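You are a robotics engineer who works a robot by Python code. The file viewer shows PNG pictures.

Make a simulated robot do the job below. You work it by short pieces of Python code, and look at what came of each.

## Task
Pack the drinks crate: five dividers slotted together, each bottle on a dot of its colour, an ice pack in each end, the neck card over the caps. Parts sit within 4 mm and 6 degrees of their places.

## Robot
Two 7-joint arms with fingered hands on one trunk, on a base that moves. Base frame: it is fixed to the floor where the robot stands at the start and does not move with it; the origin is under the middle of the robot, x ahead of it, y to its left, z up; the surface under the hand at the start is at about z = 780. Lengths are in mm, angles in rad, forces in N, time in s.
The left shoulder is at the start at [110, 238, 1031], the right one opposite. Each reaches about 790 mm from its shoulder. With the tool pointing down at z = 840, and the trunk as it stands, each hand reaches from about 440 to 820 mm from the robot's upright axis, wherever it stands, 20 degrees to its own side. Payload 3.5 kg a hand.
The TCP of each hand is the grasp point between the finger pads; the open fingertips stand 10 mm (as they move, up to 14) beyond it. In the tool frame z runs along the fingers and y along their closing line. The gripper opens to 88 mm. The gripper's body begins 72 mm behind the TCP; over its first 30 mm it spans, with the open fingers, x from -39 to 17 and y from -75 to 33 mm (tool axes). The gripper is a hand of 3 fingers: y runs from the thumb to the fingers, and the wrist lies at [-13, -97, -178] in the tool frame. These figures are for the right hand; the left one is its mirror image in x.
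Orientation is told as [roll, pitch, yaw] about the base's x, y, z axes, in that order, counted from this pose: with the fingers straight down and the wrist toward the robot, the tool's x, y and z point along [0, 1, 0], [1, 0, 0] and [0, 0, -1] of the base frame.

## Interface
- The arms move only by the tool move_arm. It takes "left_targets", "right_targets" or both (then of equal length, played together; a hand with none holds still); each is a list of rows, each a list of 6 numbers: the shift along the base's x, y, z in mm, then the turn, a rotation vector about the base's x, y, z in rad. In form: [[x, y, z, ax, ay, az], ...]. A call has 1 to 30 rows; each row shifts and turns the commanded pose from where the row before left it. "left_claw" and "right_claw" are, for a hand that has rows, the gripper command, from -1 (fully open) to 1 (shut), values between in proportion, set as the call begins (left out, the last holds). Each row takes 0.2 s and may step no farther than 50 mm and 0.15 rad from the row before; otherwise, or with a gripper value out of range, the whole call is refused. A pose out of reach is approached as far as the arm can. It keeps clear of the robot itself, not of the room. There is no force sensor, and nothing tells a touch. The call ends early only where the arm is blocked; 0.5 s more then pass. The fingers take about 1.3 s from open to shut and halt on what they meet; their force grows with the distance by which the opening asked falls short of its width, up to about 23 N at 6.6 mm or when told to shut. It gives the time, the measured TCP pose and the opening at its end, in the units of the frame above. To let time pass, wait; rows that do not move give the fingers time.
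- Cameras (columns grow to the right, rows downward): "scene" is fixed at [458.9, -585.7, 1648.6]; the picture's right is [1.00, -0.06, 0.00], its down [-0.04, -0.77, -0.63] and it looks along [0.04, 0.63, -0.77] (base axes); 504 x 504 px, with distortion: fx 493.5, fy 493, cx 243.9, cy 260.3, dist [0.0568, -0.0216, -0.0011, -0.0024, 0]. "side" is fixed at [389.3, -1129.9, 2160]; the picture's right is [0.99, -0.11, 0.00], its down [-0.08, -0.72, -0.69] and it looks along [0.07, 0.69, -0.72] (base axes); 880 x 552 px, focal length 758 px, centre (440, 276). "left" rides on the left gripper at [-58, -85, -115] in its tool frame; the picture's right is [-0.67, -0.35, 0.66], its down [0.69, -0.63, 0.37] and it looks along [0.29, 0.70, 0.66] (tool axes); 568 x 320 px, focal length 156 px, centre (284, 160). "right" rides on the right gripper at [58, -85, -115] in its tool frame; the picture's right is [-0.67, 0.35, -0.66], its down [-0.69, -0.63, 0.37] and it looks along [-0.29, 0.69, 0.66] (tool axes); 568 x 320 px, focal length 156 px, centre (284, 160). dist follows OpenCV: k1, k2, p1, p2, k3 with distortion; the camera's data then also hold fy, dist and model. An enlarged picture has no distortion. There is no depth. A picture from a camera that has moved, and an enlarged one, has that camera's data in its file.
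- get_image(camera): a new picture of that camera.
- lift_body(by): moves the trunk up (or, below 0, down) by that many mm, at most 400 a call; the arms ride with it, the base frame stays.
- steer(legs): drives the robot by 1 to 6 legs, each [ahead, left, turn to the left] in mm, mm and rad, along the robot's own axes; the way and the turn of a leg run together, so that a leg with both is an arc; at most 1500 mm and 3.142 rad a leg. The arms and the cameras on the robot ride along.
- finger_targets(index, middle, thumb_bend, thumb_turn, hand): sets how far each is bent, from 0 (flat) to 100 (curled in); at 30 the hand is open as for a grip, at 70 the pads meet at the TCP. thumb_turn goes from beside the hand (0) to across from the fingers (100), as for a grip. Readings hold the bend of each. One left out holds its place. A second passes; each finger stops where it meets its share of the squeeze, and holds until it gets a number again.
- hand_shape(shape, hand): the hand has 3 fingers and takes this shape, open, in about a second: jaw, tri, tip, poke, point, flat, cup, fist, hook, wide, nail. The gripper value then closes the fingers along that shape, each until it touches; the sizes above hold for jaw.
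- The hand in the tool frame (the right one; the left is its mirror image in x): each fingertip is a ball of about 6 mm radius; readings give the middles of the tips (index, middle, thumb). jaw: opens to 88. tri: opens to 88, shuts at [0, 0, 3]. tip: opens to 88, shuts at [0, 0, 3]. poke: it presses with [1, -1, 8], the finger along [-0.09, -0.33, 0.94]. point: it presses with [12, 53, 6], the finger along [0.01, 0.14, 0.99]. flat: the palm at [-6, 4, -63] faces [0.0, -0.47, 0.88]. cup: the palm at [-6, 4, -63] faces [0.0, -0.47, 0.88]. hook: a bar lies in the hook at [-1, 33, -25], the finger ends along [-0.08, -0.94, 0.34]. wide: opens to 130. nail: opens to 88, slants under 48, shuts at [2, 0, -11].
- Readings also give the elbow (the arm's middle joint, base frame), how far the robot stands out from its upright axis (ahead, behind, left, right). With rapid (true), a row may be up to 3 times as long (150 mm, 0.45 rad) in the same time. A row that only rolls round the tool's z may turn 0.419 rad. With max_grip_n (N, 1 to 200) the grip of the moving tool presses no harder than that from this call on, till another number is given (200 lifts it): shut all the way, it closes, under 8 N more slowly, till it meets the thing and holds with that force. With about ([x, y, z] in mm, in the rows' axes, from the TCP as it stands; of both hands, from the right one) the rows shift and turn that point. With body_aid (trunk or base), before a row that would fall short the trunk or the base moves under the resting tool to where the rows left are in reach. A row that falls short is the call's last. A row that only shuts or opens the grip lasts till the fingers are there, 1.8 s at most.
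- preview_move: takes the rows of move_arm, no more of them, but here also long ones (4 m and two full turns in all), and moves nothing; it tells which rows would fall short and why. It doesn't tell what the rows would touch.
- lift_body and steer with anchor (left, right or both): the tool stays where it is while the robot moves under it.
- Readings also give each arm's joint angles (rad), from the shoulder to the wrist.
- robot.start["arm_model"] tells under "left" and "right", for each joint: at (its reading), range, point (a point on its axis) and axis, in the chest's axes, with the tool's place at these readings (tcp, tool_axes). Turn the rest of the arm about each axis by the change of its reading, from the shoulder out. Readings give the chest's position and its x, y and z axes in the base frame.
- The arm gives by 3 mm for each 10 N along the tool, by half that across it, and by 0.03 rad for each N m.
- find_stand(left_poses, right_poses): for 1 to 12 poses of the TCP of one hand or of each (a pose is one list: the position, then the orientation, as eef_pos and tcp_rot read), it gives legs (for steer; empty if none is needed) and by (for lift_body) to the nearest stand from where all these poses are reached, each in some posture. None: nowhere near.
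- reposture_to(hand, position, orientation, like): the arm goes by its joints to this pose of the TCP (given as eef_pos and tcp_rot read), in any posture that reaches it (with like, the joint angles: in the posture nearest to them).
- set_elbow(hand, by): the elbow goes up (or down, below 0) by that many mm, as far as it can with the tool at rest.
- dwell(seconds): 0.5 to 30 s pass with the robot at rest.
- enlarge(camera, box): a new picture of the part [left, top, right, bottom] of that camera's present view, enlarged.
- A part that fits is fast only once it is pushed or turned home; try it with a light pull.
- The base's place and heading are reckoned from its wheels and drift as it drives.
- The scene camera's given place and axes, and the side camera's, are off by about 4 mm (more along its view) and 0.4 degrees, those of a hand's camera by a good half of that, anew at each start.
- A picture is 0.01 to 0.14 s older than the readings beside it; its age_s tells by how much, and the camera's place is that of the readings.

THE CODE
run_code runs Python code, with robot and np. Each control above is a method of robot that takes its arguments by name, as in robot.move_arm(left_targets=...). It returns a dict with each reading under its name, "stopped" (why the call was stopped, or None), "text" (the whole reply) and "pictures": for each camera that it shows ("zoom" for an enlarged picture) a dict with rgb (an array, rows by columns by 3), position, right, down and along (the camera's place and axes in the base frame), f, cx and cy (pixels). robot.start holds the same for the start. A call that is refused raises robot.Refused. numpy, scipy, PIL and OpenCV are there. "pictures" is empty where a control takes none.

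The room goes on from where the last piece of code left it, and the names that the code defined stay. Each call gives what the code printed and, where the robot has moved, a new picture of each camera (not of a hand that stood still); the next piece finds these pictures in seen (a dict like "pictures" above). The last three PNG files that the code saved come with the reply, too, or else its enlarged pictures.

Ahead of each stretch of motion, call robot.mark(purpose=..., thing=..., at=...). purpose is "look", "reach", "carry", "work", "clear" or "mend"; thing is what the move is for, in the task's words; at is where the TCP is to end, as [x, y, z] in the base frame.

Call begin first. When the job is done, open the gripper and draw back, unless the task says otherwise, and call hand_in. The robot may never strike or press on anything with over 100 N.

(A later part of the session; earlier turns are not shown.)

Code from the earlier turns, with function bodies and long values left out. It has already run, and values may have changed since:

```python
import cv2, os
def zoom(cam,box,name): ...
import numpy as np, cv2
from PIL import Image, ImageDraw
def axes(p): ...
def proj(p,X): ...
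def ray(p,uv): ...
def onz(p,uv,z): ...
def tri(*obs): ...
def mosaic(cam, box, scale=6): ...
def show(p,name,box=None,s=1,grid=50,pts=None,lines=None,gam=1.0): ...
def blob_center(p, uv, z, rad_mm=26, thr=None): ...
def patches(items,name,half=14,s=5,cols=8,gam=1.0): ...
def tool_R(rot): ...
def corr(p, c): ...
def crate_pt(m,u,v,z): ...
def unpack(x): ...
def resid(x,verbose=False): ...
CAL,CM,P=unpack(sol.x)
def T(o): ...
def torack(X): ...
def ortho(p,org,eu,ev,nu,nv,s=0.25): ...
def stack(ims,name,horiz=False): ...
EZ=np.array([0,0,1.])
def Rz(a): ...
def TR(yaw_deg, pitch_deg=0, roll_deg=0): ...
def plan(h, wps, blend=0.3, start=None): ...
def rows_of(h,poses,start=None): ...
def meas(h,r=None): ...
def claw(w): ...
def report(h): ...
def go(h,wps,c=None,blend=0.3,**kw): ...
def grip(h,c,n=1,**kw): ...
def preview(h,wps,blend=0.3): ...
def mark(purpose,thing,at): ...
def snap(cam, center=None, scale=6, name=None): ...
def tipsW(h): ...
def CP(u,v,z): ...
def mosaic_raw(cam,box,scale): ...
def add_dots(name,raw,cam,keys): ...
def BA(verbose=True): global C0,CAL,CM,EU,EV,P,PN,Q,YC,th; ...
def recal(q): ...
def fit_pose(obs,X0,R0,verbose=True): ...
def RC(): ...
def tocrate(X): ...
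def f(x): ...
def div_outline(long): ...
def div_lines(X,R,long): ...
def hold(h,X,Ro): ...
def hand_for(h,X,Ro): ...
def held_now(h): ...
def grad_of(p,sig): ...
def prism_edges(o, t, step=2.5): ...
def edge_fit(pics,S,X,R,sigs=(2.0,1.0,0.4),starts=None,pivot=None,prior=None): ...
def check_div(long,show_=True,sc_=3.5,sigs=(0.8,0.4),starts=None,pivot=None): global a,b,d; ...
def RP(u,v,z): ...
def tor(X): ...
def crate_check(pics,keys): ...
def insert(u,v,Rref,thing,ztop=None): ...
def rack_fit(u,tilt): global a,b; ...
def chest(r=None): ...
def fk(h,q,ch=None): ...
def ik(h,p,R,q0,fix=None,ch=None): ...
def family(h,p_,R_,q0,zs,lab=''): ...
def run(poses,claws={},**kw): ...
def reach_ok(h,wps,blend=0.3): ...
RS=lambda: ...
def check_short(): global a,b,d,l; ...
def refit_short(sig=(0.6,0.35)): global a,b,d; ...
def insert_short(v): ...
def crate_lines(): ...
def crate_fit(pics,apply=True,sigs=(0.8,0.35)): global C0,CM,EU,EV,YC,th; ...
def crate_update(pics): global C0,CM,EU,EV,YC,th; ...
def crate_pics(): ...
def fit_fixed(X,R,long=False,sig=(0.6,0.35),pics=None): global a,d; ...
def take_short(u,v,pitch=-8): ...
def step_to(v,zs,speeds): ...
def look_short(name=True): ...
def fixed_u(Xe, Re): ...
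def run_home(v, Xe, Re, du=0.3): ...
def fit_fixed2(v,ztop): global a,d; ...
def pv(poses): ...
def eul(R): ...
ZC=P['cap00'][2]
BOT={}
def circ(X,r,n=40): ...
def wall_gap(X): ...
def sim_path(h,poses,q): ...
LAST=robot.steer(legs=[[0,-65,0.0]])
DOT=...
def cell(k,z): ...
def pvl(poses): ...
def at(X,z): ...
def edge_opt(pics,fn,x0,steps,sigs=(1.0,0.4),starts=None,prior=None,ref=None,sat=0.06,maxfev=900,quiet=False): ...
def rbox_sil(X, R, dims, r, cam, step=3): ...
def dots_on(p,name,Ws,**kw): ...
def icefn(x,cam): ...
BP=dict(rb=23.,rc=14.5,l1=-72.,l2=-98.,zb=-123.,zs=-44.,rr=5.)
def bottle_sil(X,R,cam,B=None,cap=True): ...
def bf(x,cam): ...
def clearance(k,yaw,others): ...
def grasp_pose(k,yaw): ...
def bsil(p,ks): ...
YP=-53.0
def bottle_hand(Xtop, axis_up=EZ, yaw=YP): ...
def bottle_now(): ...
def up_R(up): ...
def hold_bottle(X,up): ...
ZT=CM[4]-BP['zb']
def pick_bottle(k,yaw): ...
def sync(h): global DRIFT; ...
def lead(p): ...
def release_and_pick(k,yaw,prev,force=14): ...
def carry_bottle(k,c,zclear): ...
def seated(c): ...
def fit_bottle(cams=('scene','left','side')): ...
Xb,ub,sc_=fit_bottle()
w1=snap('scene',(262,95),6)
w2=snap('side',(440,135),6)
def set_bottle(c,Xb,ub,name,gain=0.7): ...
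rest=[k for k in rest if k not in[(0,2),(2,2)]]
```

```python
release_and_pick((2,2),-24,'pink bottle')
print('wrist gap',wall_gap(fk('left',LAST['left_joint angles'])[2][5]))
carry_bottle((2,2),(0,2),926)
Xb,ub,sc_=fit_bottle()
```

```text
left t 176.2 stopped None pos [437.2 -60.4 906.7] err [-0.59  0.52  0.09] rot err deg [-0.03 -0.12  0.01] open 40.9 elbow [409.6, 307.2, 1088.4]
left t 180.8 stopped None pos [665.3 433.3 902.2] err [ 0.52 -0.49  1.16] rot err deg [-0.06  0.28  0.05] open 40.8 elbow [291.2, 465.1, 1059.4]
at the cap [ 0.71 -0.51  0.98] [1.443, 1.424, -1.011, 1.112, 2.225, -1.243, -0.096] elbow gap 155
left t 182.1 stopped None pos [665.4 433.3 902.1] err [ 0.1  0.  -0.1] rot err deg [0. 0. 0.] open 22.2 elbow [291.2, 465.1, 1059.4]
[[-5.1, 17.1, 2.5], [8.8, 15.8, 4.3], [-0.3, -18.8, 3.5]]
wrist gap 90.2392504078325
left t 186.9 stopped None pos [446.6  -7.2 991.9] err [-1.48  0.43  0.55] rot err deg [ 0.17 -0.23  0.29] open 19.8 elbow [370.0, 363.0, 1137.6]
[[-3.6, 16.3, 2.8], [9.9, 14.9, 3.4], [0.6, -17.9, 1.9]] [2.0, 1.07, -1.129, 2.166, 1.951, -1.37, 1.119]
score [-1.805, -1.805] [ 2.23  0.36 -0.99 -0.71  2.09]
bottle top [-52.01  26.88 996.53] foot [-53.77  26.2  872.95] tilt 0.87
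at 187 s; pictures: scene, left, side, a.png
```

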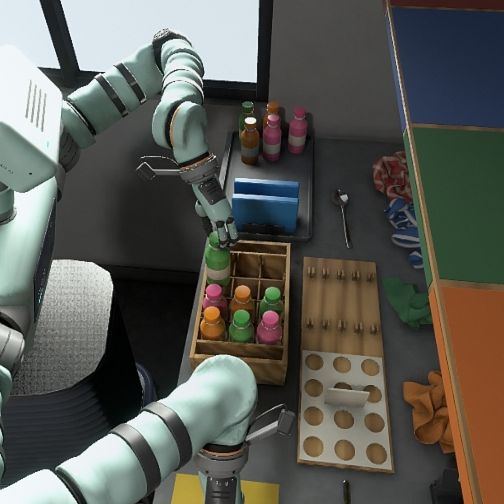

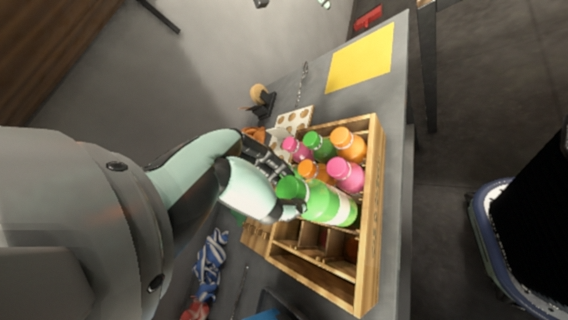

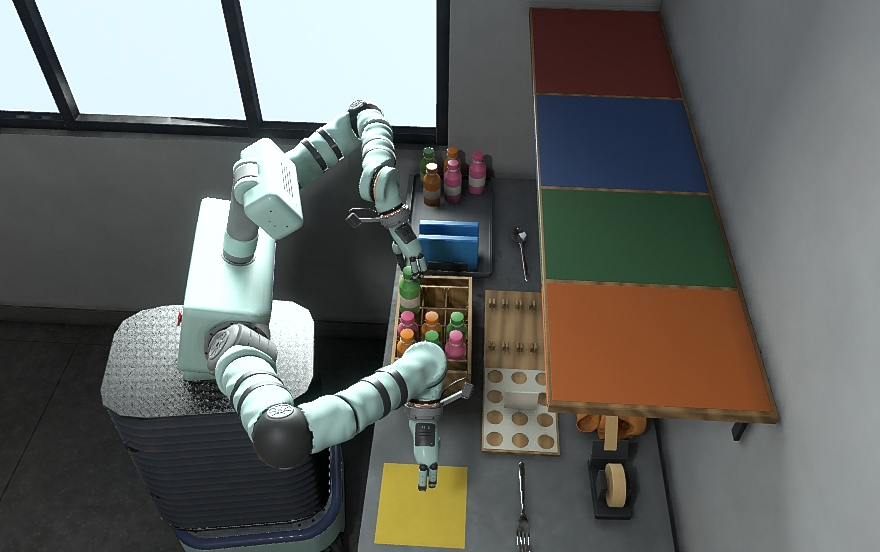

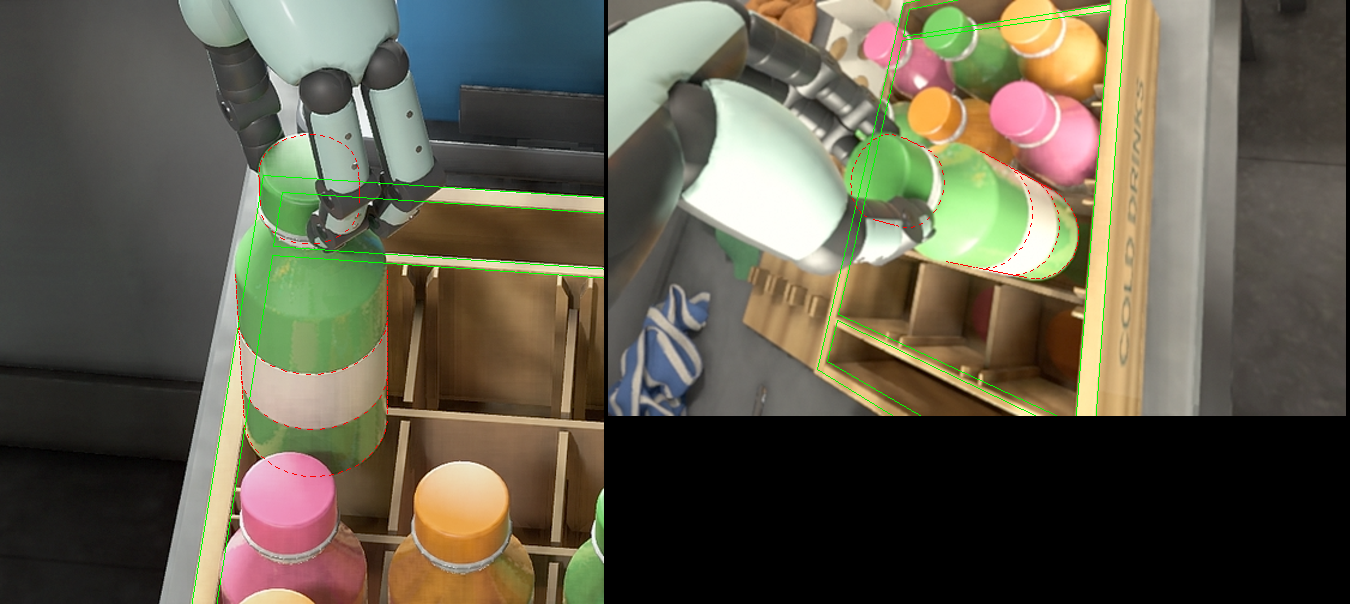

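```python
set_bottle((0,2),Xb,ub,'green bottle');seated((0,2))
release_and_pick((1,2),-14,'green bottle')
print('wrist gap',wall_gap(fk('left',LAST['left_joint angles'])[2][5]))
carry_bottle((1,2),(1,2),926)
Xb,ub,sc_=fit_bottle()
```

```text
left t 189.0 stopped None pos [447.   -8.  907.3] err [ 1.61 -0.54  0.41] rot err deg [-0.13  0.11 -0.17] open 19.8 elbow [385.5, 364.4, 1081.7]
seated top z 912.0 of 912.4
left t 190.5 stopped None pos [447.1  -7.9 907.7] err [ 1.71 -0.44  0.81] rot err deg [-0.22  0.04 -0.17] open 42.4 elbow [383.2, 366.2, 1082.9]
left t 194.8 stopped None pos [600.2 467.7 901. ] err [-0.9   0.31 -2.22] rot err deg [ 0.04 -0.31 -0.15] open 42.6 elbow [218.3, 496.2, 1094.3]
at the cap [-0.23 -0.06 -0.22] [1.375, 1.714, -1.134, 1.433, 2.197, -1.009, 0.038] elbow gap 136
left t 196.3 stopped None pos [600.2 467.9 901. ] err [0.  0.2 0. ] rot err deg [0. 0. 0.] open 23.0 elbow [218.3, 496.2, 1094.3]
[[-5.6, 17.0, 2.7], [8.2, 17.0, 2.7], [0.3, -18.2, 2.3]]
wrist gap 83.12613807449921
left t 201.3 stopped None pos [498.8 -10.9 987.8] err [-0.69  2.76 -1.04] rot err deg [0.11 0.23 0.29] open 21.4 elbow [383.4, 351.8, 1120.4]
[[-6.8, 17.0, 3.3], [8.1, 16.2, 2.8], [-0.8, -16.7, 2.0]] [1.95, 1.014, -1.131, 1.986, 1.943, -1.358, 0.96]
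score [-1.845, -1.844] [-0.6  -0.48 -0.04  1.17  0.1 ]
bottle top [ -1.75  28.39 994.47] foot [ -2.57  29.83 870.89] tilt 0.77
at 201 s; pictures: scene, left, side, b.png, a.png
```

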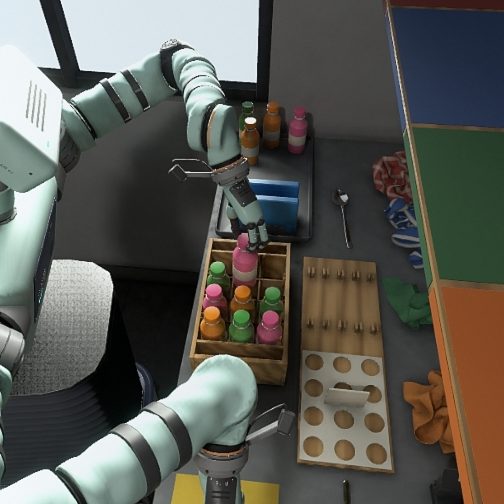

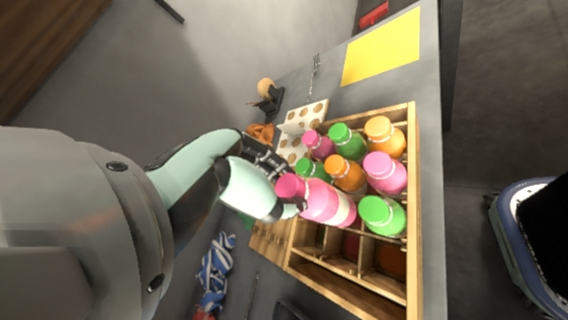

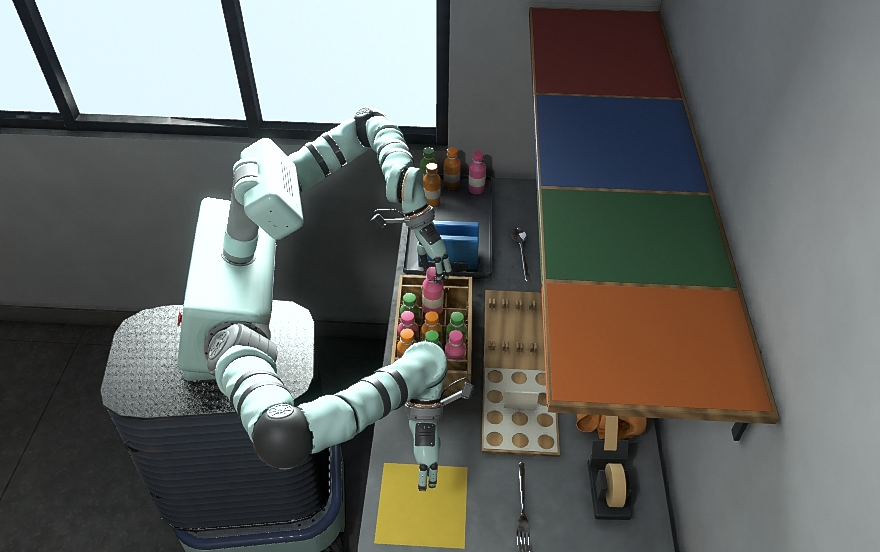

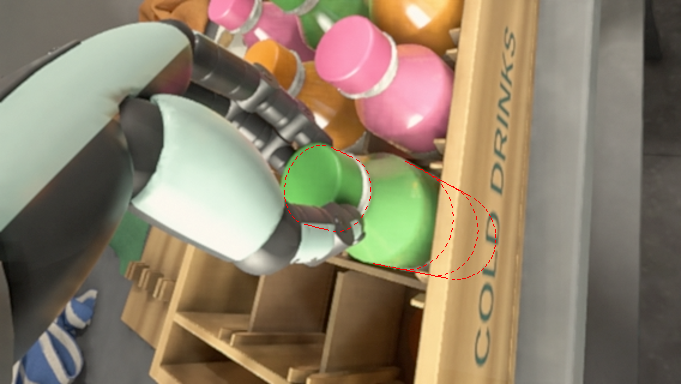

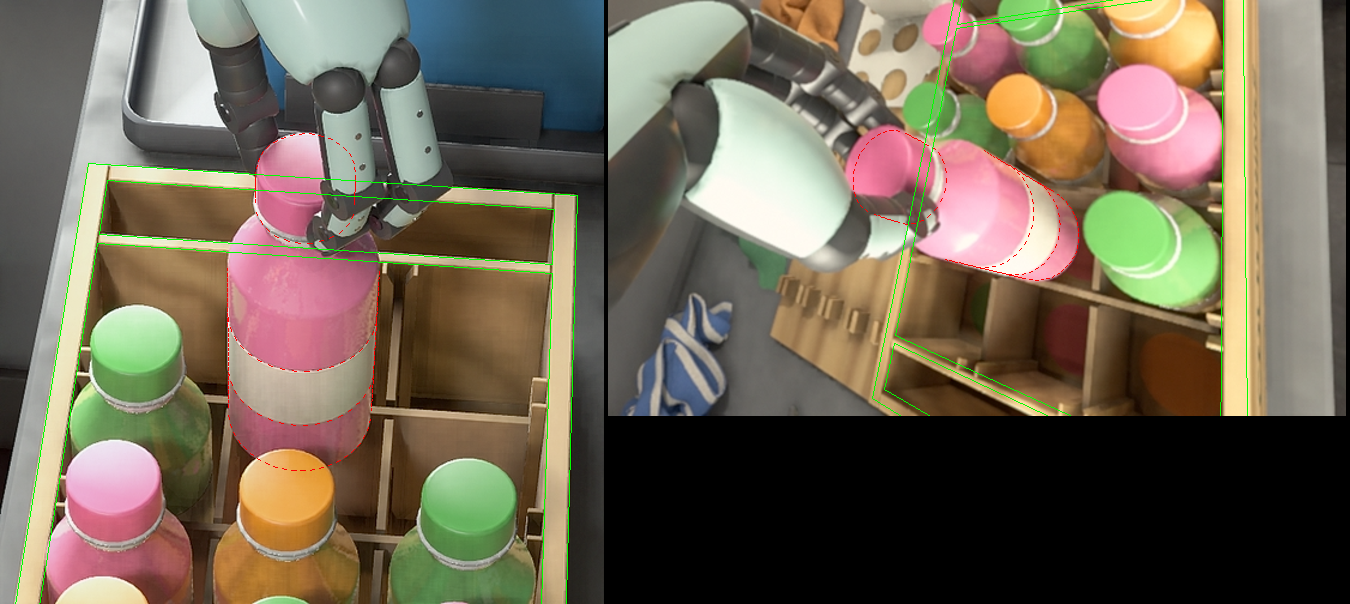

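```python
set_bottle((1,2),Xb,ub,'pink bottle');seated((1,2))
release_and_pick((0,2),-22,'pink bottle')
print('wrist gap',wall_gap(fk('left',LAST['left_joint angles'])[2][5]))
carry_bottle((0,2),(2,2),926)
Xb,ub,sc_=fit_bottle()
```

```text
left t 203.5 stopped None pos [500.2 -13.4 906. ] err [ 0.35 -1.08  1.11] rot err deg [ 0.17 -0.14 -0.23] open 20.3 elbow [391.4, 355.7, 1070.5]
seated top z 912.7 of 912.4
left t 204.9 stopped None pos [500.3 -13.3 906.5] err [ 0.45 -0.98  1.61] rot err deg [ 0.17 -0.14 -0.23] open 41.8 elbow [390.4, 354.6, 1072.0]
left t 208.9 stopped None pos [542.9 457.9 902.8] err [ 1.   -1.17  1.05] rot err deg [-0.01  0.13 -0.29] open 41.7 elbow [166.7, 501.2, 1115.2]
at the cap [0.74 0.62 1.58] [1.267, 1.906, -1.101, 1.639, 2.375, -0.951, -0.169] elbow gap 139
left t 210.2 stopped None pos [543.1 457.8 902.7] err [ 0.2 -0.1 -0.1] rot err deg [0. 0. 0.] open 23.1 elbow [166.7, 501.2, 1115.2]
[[-5.1, 15.5, 2.9], [9.3, 15.8, 2.5], [-0.2, -19.2, 1.8]]
wrist gap 88.73284583458292
left t 215.1 stopped None pos [552.2 -22.5 989.8] err [-2.13 -0.61 -2.7 ] rot err deg [-0.26 -0.13  0.23] open 20.5 elbow [398.5, 323.7, 1105.8]
[[-5.7, 16.2, 3.1], [9.3, 15.8, 2.5], [-1.0, -17.3, 1.8]] [1.92, 0.906, -1.105, 1.751, 1.955, -1.388, 0.81]
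score [-1.805, -1.798] [ 0.72 -0.15  1.09  1.98 -0.39]
bottle top [ 52.77  25.13 995.91] foot [ 53.24  26.85 872.32] tilt 0.83
at 215 s; pictures: scene, left, side, b.png, a.png
```

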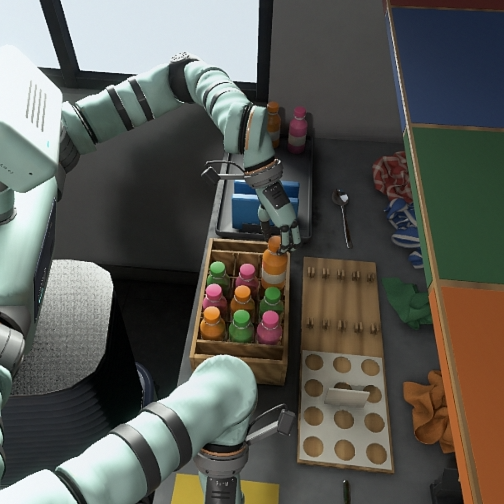

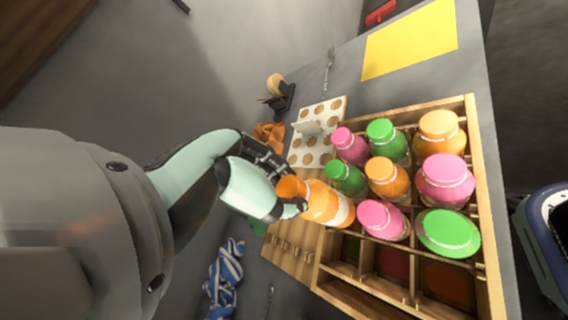

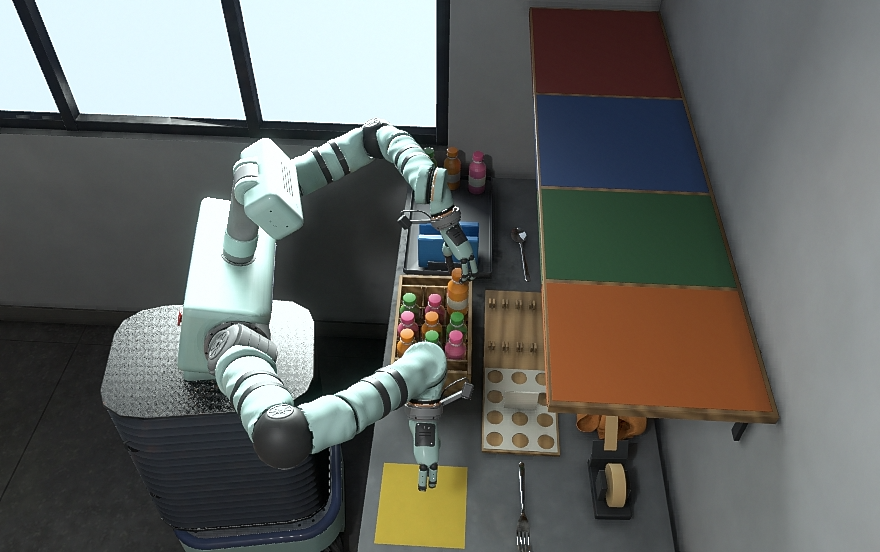

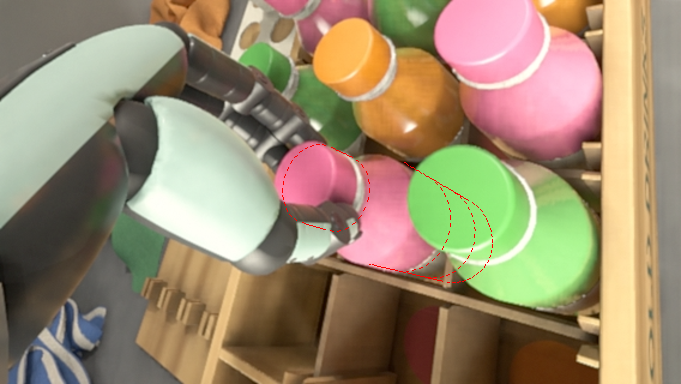

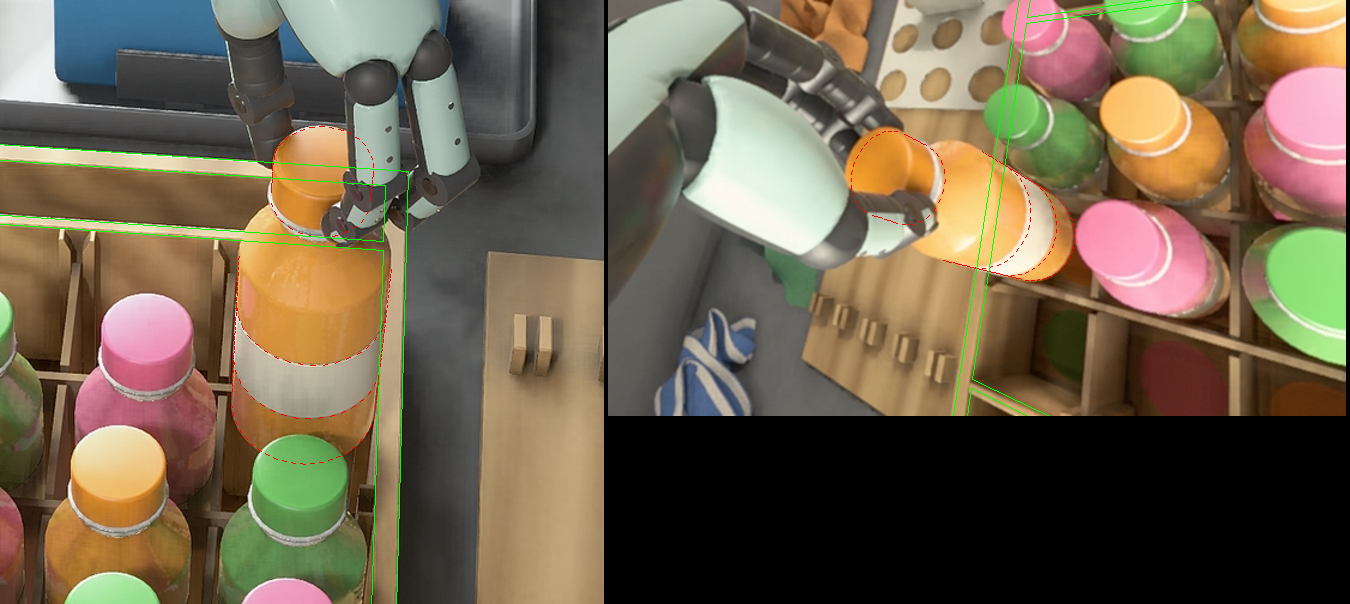

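```python
import inspect
set_bottle((2,2),Xb,ub,'orange bottle');print(seated((2,2)))
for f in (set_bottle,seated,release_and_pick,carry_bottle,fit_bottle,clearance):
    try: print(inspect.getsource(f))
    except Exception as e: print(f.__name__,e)
```

```text
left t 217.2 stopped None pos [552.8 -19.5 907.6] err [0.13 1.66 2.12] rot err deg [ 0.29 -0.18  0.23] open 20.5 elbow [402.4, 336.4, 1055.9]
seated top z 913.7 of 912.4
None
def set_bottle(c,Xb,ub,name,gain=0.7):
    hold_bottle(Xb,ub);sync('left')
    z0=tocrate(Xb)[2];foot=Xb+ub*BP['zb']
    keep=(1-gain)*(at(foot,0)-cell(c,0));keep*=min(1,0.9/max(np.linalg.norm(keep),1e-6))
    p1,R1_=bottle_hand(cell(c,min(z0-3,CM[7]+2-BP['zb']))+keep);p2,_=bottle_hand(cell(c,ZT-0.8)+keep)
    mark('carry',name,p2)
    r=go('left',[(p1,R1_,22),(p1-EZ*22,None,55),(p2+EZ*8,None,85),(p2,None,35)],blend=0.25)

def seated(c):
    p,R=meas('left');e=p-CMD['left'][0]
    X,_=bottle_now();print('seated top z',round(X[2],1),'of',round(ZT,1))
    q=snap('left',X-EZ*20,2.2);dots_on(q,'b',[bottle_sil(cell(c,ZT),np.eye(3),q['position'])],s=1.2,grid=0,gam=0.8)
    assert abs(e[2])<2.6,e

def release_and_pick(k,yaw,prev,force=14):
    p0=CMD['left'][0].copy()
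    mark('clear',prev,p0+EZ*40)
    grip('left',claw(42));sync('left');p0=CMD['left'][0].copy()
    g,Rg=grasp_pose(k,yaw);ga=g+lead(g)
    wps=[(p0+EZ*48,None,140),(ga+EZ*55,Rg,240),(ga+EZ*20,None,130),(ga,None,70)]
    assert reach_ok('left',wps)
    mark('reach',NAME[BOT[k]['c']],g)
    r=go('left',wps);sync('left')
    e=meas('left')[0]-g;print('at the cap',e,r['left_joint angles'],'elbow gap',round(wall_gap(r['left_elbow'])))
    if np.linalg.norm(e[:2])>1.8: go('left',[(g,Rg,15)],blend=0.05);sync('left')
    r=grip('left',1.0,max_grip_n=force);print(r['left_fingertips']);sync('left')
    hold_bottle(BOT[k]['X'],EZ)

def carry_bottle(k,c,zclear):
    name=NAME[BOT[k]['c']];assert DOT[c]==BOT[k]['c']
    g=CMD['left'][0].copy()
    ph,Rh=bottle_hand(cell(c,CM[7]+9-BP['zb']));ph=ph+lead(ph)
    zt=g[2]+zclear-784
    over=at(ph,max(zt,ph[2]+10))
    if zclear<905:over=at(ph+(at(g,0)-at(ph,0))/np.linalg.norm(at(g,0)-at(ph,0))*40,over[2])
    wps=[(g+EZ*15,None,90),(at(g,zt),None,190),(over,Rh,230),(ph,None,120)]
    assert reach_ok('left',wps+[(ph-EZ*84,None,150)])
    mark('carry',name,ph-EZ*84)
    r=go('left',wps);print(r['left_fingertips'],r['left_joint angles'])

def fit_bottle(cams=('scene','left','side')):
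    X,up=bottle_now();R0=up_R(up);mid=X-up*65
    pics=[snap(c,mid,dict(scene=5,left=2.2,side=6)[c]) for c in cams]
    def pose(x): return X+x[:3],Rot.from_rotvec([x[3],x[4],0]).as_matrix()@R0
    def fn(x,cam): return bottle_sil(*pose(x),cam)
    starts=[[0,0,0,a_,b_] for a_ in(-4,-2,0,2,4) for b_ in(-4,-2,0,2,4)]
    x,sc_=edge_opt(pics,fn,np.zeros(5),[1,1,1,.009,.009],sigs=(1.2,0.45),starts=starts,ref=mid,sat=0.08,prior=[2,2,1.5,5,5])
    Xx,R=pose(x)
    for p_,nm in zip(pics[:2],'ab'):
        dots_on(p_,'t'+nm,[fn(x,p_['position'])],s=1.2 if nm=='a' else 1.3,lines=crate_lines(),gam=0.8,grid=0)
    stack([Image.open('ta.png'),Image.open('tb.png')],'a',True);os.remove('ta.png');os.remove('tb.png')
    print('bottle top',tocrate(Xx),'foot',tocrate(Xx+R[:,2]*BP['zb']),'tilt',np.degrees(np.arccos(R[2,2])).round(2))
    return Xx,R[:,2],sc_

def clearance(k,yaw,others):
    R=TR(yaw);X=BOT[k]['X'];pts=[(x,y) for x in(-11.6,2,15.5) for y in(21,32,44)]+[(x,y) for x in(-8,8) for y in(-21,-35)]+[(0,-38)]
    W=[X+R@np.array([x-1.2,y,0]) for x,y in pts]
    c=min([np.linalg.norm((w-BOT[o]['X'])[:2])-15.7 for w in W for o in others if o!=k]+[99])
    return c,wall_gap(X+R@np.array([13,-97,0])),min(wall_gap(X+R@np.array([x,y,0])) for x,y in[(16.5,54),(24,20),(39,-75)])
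at 217 s; pictures: scene, left, side, b.png
```

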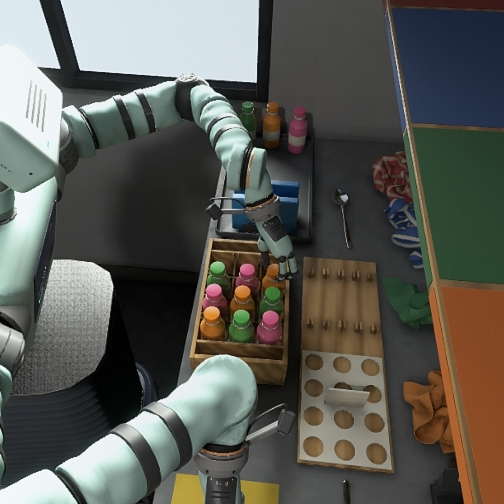

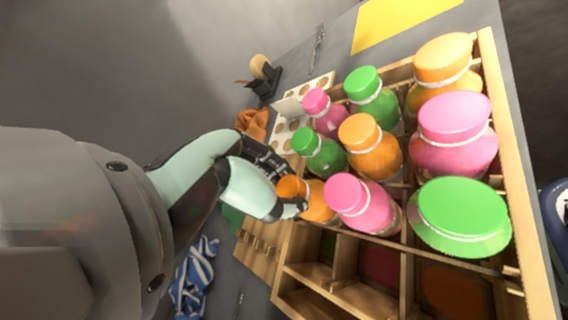

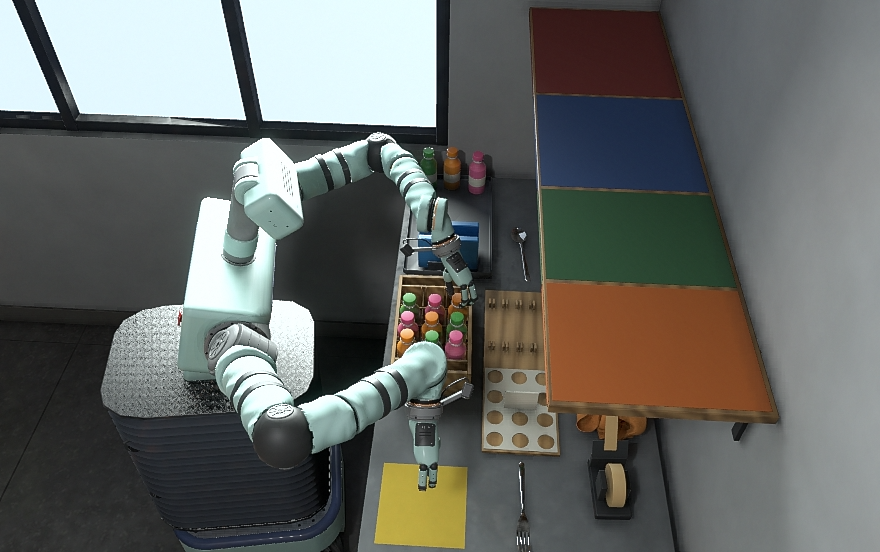

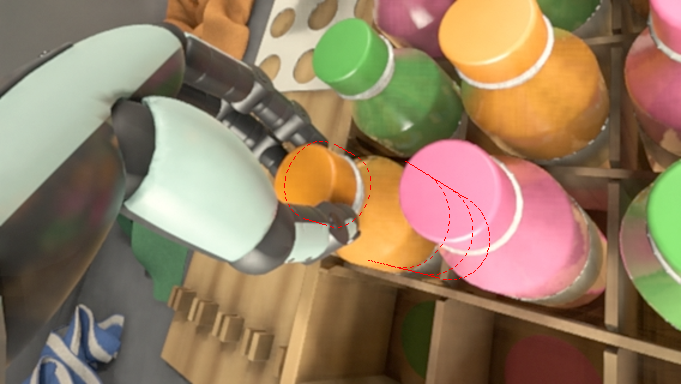

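```python
for k,rest in (((2,3),[(1,3),(0,3)]),((1,3),[(0,3)]),((0,3),[])):
    print(k,BOT[k]['X'],BOT[k]['c'])
    for y in (-8,-4,0,5,9,14,18,24):
        print('  ',y,np.round(clearance(k,np.radians(y),rest),1))
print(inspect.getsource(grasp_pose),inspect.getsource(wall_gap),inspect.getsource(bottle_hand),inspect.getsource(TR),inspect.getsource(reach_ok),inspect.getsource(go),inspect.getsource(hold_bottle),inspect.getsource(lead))
print(DOT)
print(meas('left'))
```

```text
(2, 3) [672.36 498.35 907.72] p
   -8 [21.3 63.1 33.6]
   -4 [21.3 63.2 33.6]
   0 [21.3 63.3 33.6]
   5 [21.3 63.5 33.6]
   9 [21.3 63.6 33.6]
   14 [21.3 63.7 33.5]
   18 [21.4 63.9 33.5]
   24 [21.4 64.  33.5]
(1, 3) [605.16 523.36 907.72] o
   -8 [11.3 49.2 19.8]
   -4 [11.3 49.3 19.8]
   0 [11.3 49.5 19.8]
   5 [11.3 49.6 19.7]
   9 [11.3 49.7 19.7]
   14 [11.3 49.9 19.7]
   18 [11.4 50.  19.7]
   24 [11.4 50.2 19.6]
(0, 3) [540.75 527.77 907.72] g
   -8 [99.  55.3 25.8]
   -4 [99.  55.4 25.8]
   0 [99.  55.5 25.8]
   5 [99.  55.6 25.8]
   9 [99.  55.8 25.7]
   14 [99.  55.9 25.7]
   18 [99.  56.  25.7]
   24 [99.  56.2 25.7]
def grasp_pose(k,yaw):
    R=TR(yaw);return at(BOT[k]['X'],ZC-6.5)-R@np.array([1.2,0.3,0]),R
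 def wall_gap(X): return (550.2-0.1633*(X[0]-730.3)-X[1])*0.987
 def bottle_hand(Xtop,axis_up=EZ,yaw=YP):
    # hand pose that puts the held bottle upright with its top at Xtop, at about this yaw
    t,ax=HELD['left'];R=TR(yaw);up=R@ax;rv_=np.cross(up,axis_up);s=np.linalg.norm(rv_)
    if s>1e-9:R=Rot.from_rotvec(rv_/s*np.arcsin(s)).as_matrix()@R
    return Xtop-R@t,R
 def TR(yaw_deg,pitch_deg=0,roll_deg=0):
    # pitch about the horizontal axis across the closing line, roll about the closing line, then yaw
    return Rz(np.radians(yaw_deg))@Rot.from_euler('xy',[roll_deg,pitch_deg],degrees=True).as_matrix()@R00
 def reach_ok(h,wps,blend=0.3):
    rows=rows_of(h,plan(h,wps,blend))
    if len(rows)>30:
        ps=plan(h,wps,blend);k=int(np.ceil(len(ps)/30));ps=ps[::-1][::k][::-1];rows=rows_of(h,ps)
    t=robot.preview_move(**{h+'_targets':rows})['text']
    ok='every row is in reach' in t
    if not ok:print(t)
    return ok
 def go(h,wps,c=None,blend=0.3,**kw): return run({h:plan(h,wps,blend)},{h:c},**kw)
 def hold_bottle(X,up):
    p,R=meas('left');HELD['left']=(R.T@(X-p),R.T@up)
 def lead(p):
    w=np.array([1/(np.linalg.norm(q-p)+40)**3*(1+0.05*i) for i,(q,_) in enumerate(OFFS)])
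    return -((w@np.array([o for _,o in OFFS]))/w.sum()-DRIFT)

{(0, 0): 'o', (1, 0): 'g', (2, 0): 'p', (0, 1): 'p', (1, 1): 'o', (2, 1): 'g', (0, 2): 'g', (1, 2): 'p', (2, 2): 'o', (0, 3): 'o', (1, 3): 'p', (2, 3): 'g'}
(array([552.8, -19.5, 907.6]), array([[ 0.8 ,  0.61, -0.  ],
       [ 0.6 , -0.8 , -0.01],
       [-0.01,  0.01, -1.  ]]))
at 217 s; pictures: none, as the robot has not moved
```

```python
for k,rest in (((2,3),[(1,3),(0,3)]),((1,3),[(0,3)]),((0,3),[])):
    print(k,BOT[k]['X'],BOT[k]['c'])
    for y in (-8,-4,0,5,9,14,18,24):
        print('  ',y,np.round(clearance(k,y,rest),1))
print(YP)
q=snap('scene',np.array([610,520,880.]),3.0);show(q,'a',s=1.6,gam=0.7)
q=snap('side',np.array([610,520,880.]),4.0);show(q,'b',s=1.2,gam=0.7)
```

```text
(2, 3) [672.36 498.35 907.72] p
   -8 [20.4 49.7 23.2]
   -4 [20.7 56.5 28.6]
   0 [21.3 63.3 33.6]
   5 [22.5 71.8 31.2]
   9 [23.8 78.6 27.9]
   14 [25.8 86.9 24. ]
   18 [27.6 93.4 21.1]
   24 [ 30.6 102.9  17.1]
(1, 3) [605.16 523.36 907.72] o
   -8 [10.9 35.8  9.3]
   -4 [10.9 42.6 14.7]
   0 [11.3 49.5 19.8]
   5 [12.4 58.  17.4]
   9 [13.3 64.7 14.1]
   14 [13.8 73.1 10.2]
   18 [14.6 79.6  7.2]
   24 [16.5 89.   3.2]
(0, 3) [540.75 527.77 907.72] g
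   -8 [99.  41.8 15.4]
   -4 [99.  48.7 20.7]
   0 [99.  55.5 25.8]
   5 [99.  64.  23.4]
   9 [99.  70.8 20.1]
   14 [99.  79.1 16.2]
   18 [99.  85.6 13.3]
   24 [99.  95.   9.3]
-53.0
at 217 s; pictures: a.png, b.png
```

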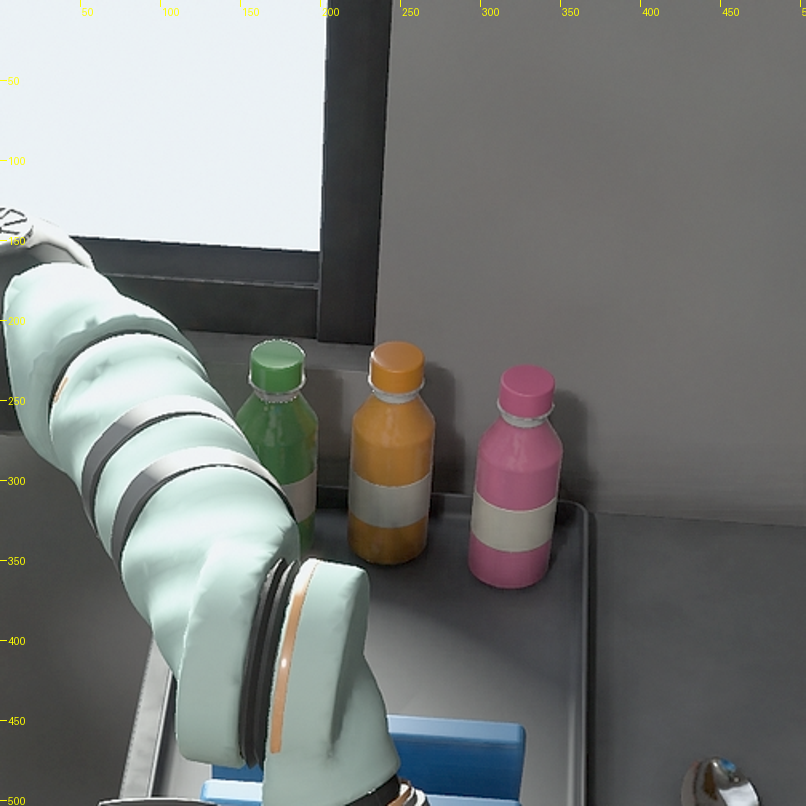

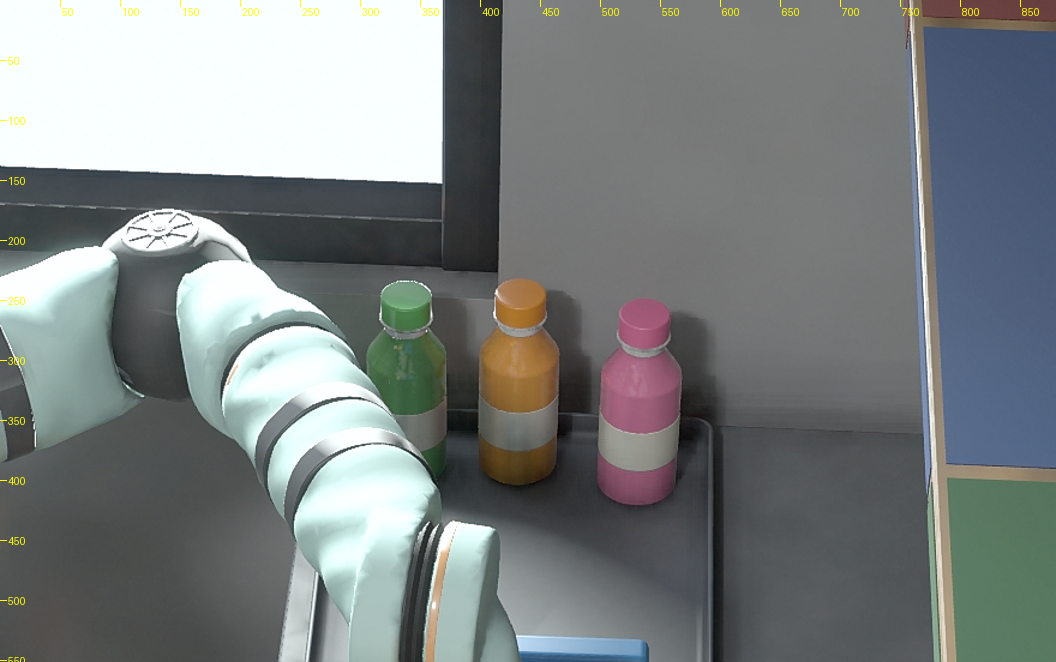

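```python
g,Rg=grasp_pose((2,3),9)
print(g)
release_and_pick((2,3),9,'orange bottle')
```

```text
[672.25 497.12 901.22]
left t 218.5 stopped None pos [554.  -20.6 906.4] err [1.33 0.56 0.92] rot err deg [ 0.22 -0.09  0.23] open 40.5 elbow [402.8, 336.5, 1055.1]
left t 222.9 stopped None pos [673.4 497.7 900.9] err [ 1.29 -0.03  0.42] rot err deg [-0.24  0.02 -0.  ] open 40.6 elbow [282.4, 471.5, 1063.1]
at the cap [ 1.15  0.58 -0.32] [1.447, 1.457, -1.061, 1.114, 1.855, -1.15, 0.511] elbow gap 150
left t 224.2 stopped None pos [673.5 497.8 900.8] err [ 0.1  0.1 -0.1] rot err deg [0. 0. 0.] open 20.6 elbow [282.4, 471.5, 1063.1]
[[-5.4, 17.4, 4.6], [9.7, 14.6, 2.4], [-0.4, -18.9, 2.9]]
at 224 s; pictures: scene, left, side
```

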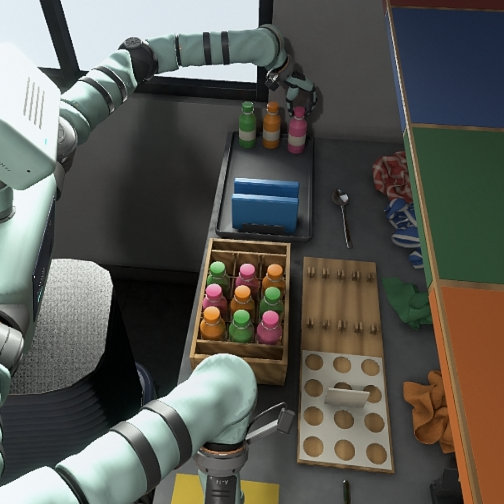

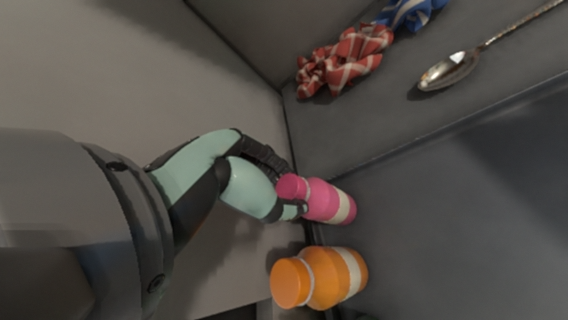

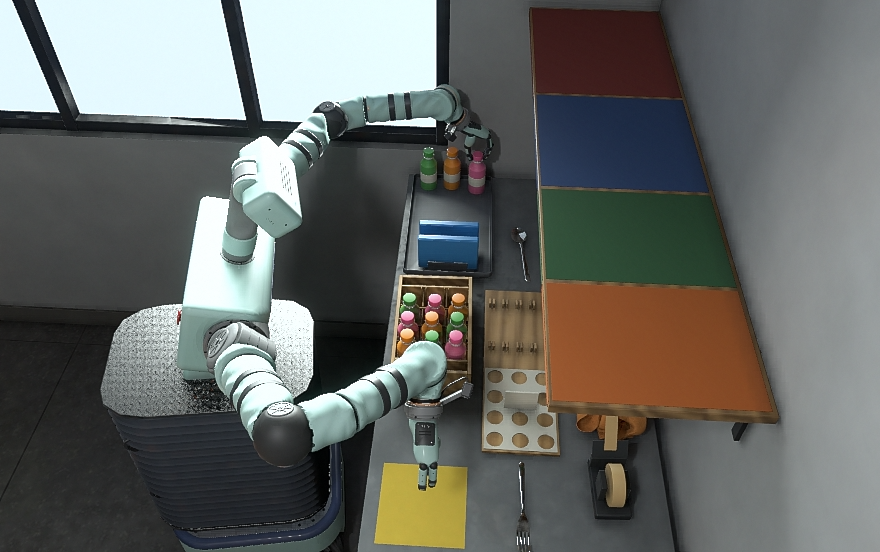

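```python
carry_bottle((2,3),(1,3),904)
Xb,ub,sc_=fit_bottle();print(tocrate(cell((1,3),0)))
```

```text
left t 228.2 stopped None pos [509.9  35.6 992.8] err [-0.44 -1.93  3.48] rot err deg [-0.09 -0.07 -0.28] open 19.7 elbow [366.2, 389.2, 1107.1]
[[-4.8, 16.2, 4.2], [9.7, 14.6, 2.4], [-1.7, -18.6, 1.8]] [1.855, 1.129, -1.045, 1.993, 2.018, -1.384, 0.824]
score [-1.839, -1.838] [-0.46 -2.36  0.82  2.72  0.01]
bottle top [   1.61   75.   1000.54] foot [  1.34  77.81 876.97] tilt 1.31
[-0.  79.5  0. ]
at 228 s; pictures: scene, left, side, a.png
```

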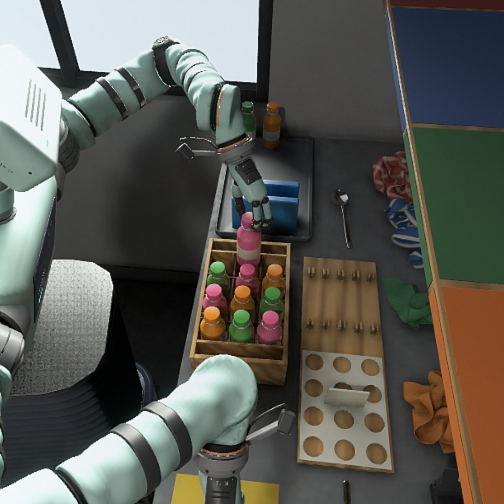

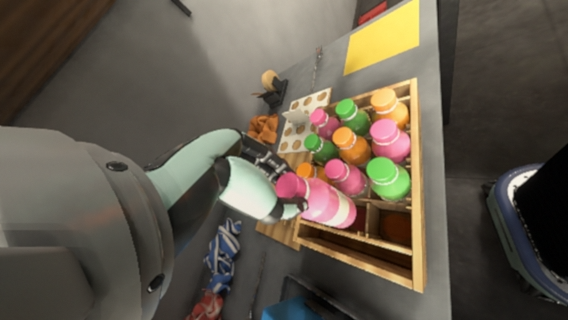

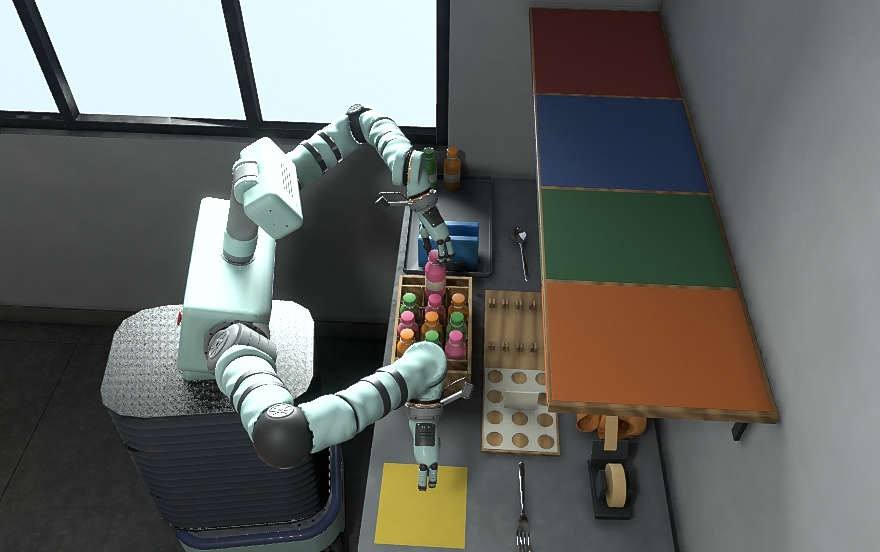

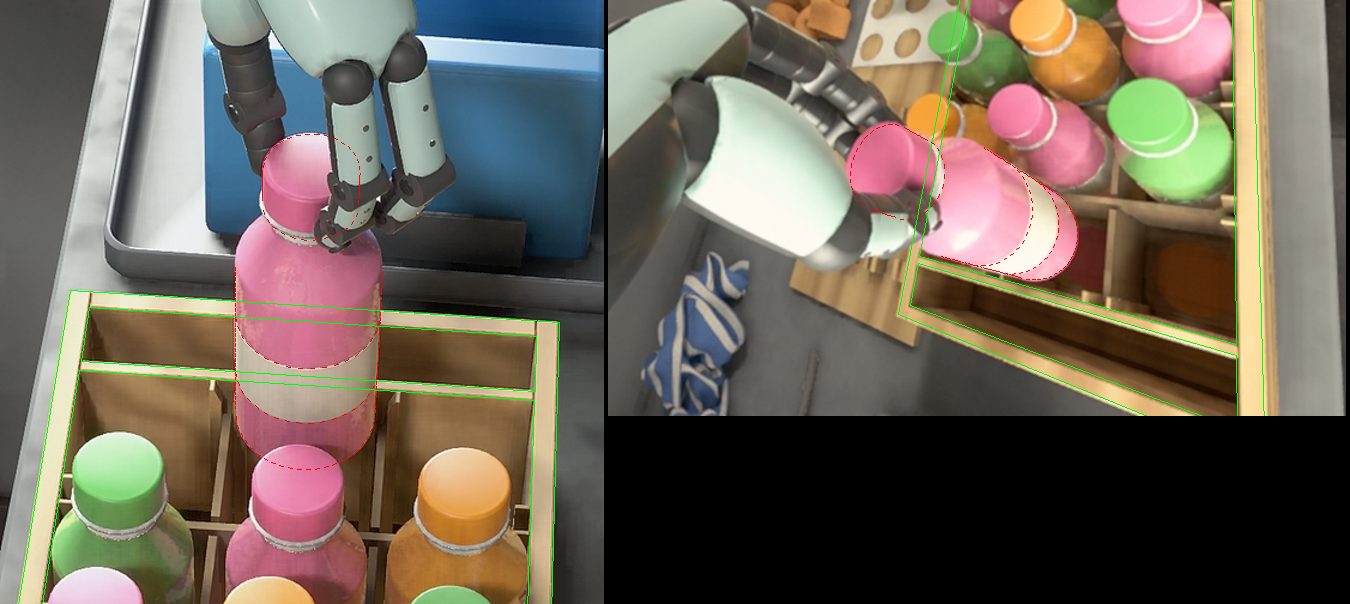

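```python
set_bottle((1,3),Xb,ub,'pink bottle');seated((1,3))
ROLL=0
def grasp_pose(k,yaw):
    R=TR(yaw,0,ROLL);return at(BOT[k]['X'],ZC-6.5)-R@np.array([1.2,0.3,0]),R
for k,y,ro in (((1,3),9,5),((0,3),9,4)):
    ROLL=ro;g,Rg=grasp_pose(k,y)
    print(k,'wrist gap',wall_gap(g+Rg@np.array([13,-97,-178])),'hand',[round(wall_gap(g+Rg@np.array(v)),1) for v in [(16.5,54,-10),(24,20,-60),(39,-75,-90),(39,33,-90)]])
    q,e=ik('left',g,Rg,np.array([1.447, 1.457, -1.061, 1.114, 1.855, -1.15, 0.511]));print(q,e,fk('left',q)[2][3],wall_gap(fk('left',q)[2][3]))
```

```text
left t 230.5 stopped None pos [507.9  39.  903.7] err [-1.36 -0.55 -0.11] rot err deg [-0.16 -0.01  0.22] open 19.3 elbow [364.5, 399.7, 1056.3]
seated top z 911.5 of 912.4
(1, 3) wrist gap 80.74585693190613 hand [np.float64(16.2), np.float64(23.9), np.float64(42.0), np.float64(8.1)]
[ 1.35  1.7  -1.09  1.41  1.81 -1.07  0.58] 1.916234347763077e-06 [ 222.74  494.85 1087.98] 136.43633766321858
(0, 3) wrist gap 83.8115155105435 hand [np.float64(22.0), np.float64(28.9), np.float64(46.5), np.float64(12.6)]
[ 1.31  1.94 -1.18  1.65  1.86 -0.91  0.56] 3.148329738615686e-06 [ 160.89  500.84 1121.65] 140.49064710341807
at 231 s; pictures: scene, left, side, b.png
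```

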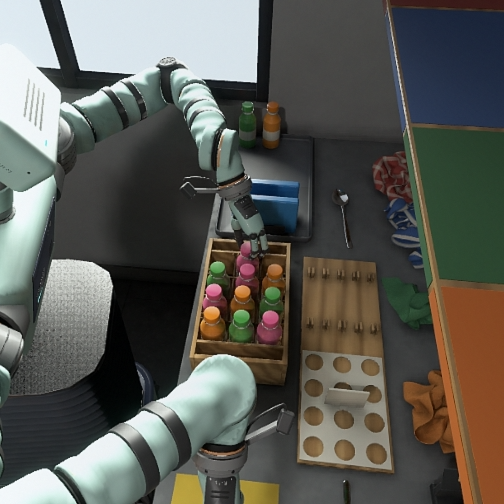

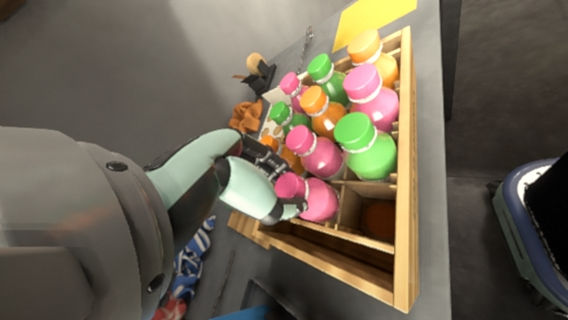

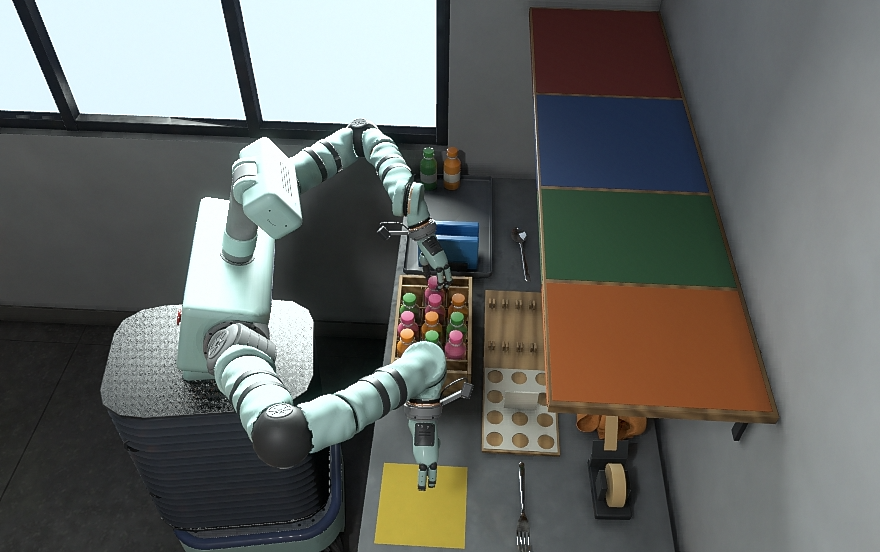

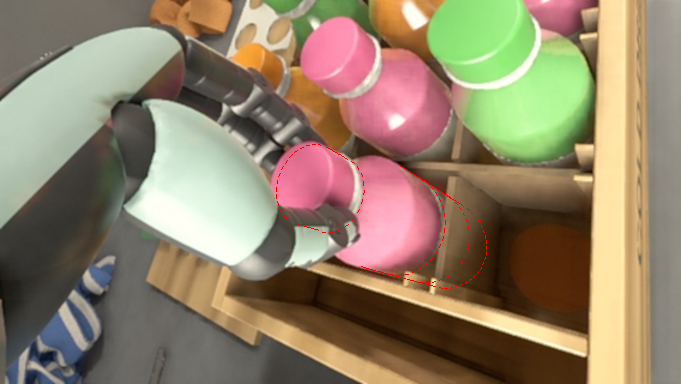

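```python
ROLL=7
release_and_pick((1,3),8,'pink bottle')
```

```text
left t 232.7 stopped None pos [508.3  41.6 901.1] err [-0.96  2.05 -2.71] rot err deg [-0.09  0.18  0.16] open 41.9 elbow [364.8, 404.2, 1055.7]
left t 237.0 stopped None pos [603.8 521.  901.1] err [-0.81 -1.65 -0.47] rot err deg [ 0.39  0.05 -0.32] open 41.9 elbow [218.1, 496.9, 1095.9]
at the cap [-1.23 -1.14  0.02] [1.408, 1.721, -1.155, 1.454, 1.784, -1.066, 0.579] elbow gap 135
left t 238.7 stopped None pos [604.1 521.4 901.1] err [0.3 0.4 0. ] rot err deg [-0.14  0.15  0.4 ] open 23.1 elbow [218.1, 496.9, 1095.9]
[[-5.5, 16.6, 2.7], [10.2, 18.1, 3.5], [-0.1, -16.7, 1.9]]
at 239 s; pictures: scene, left, side
```

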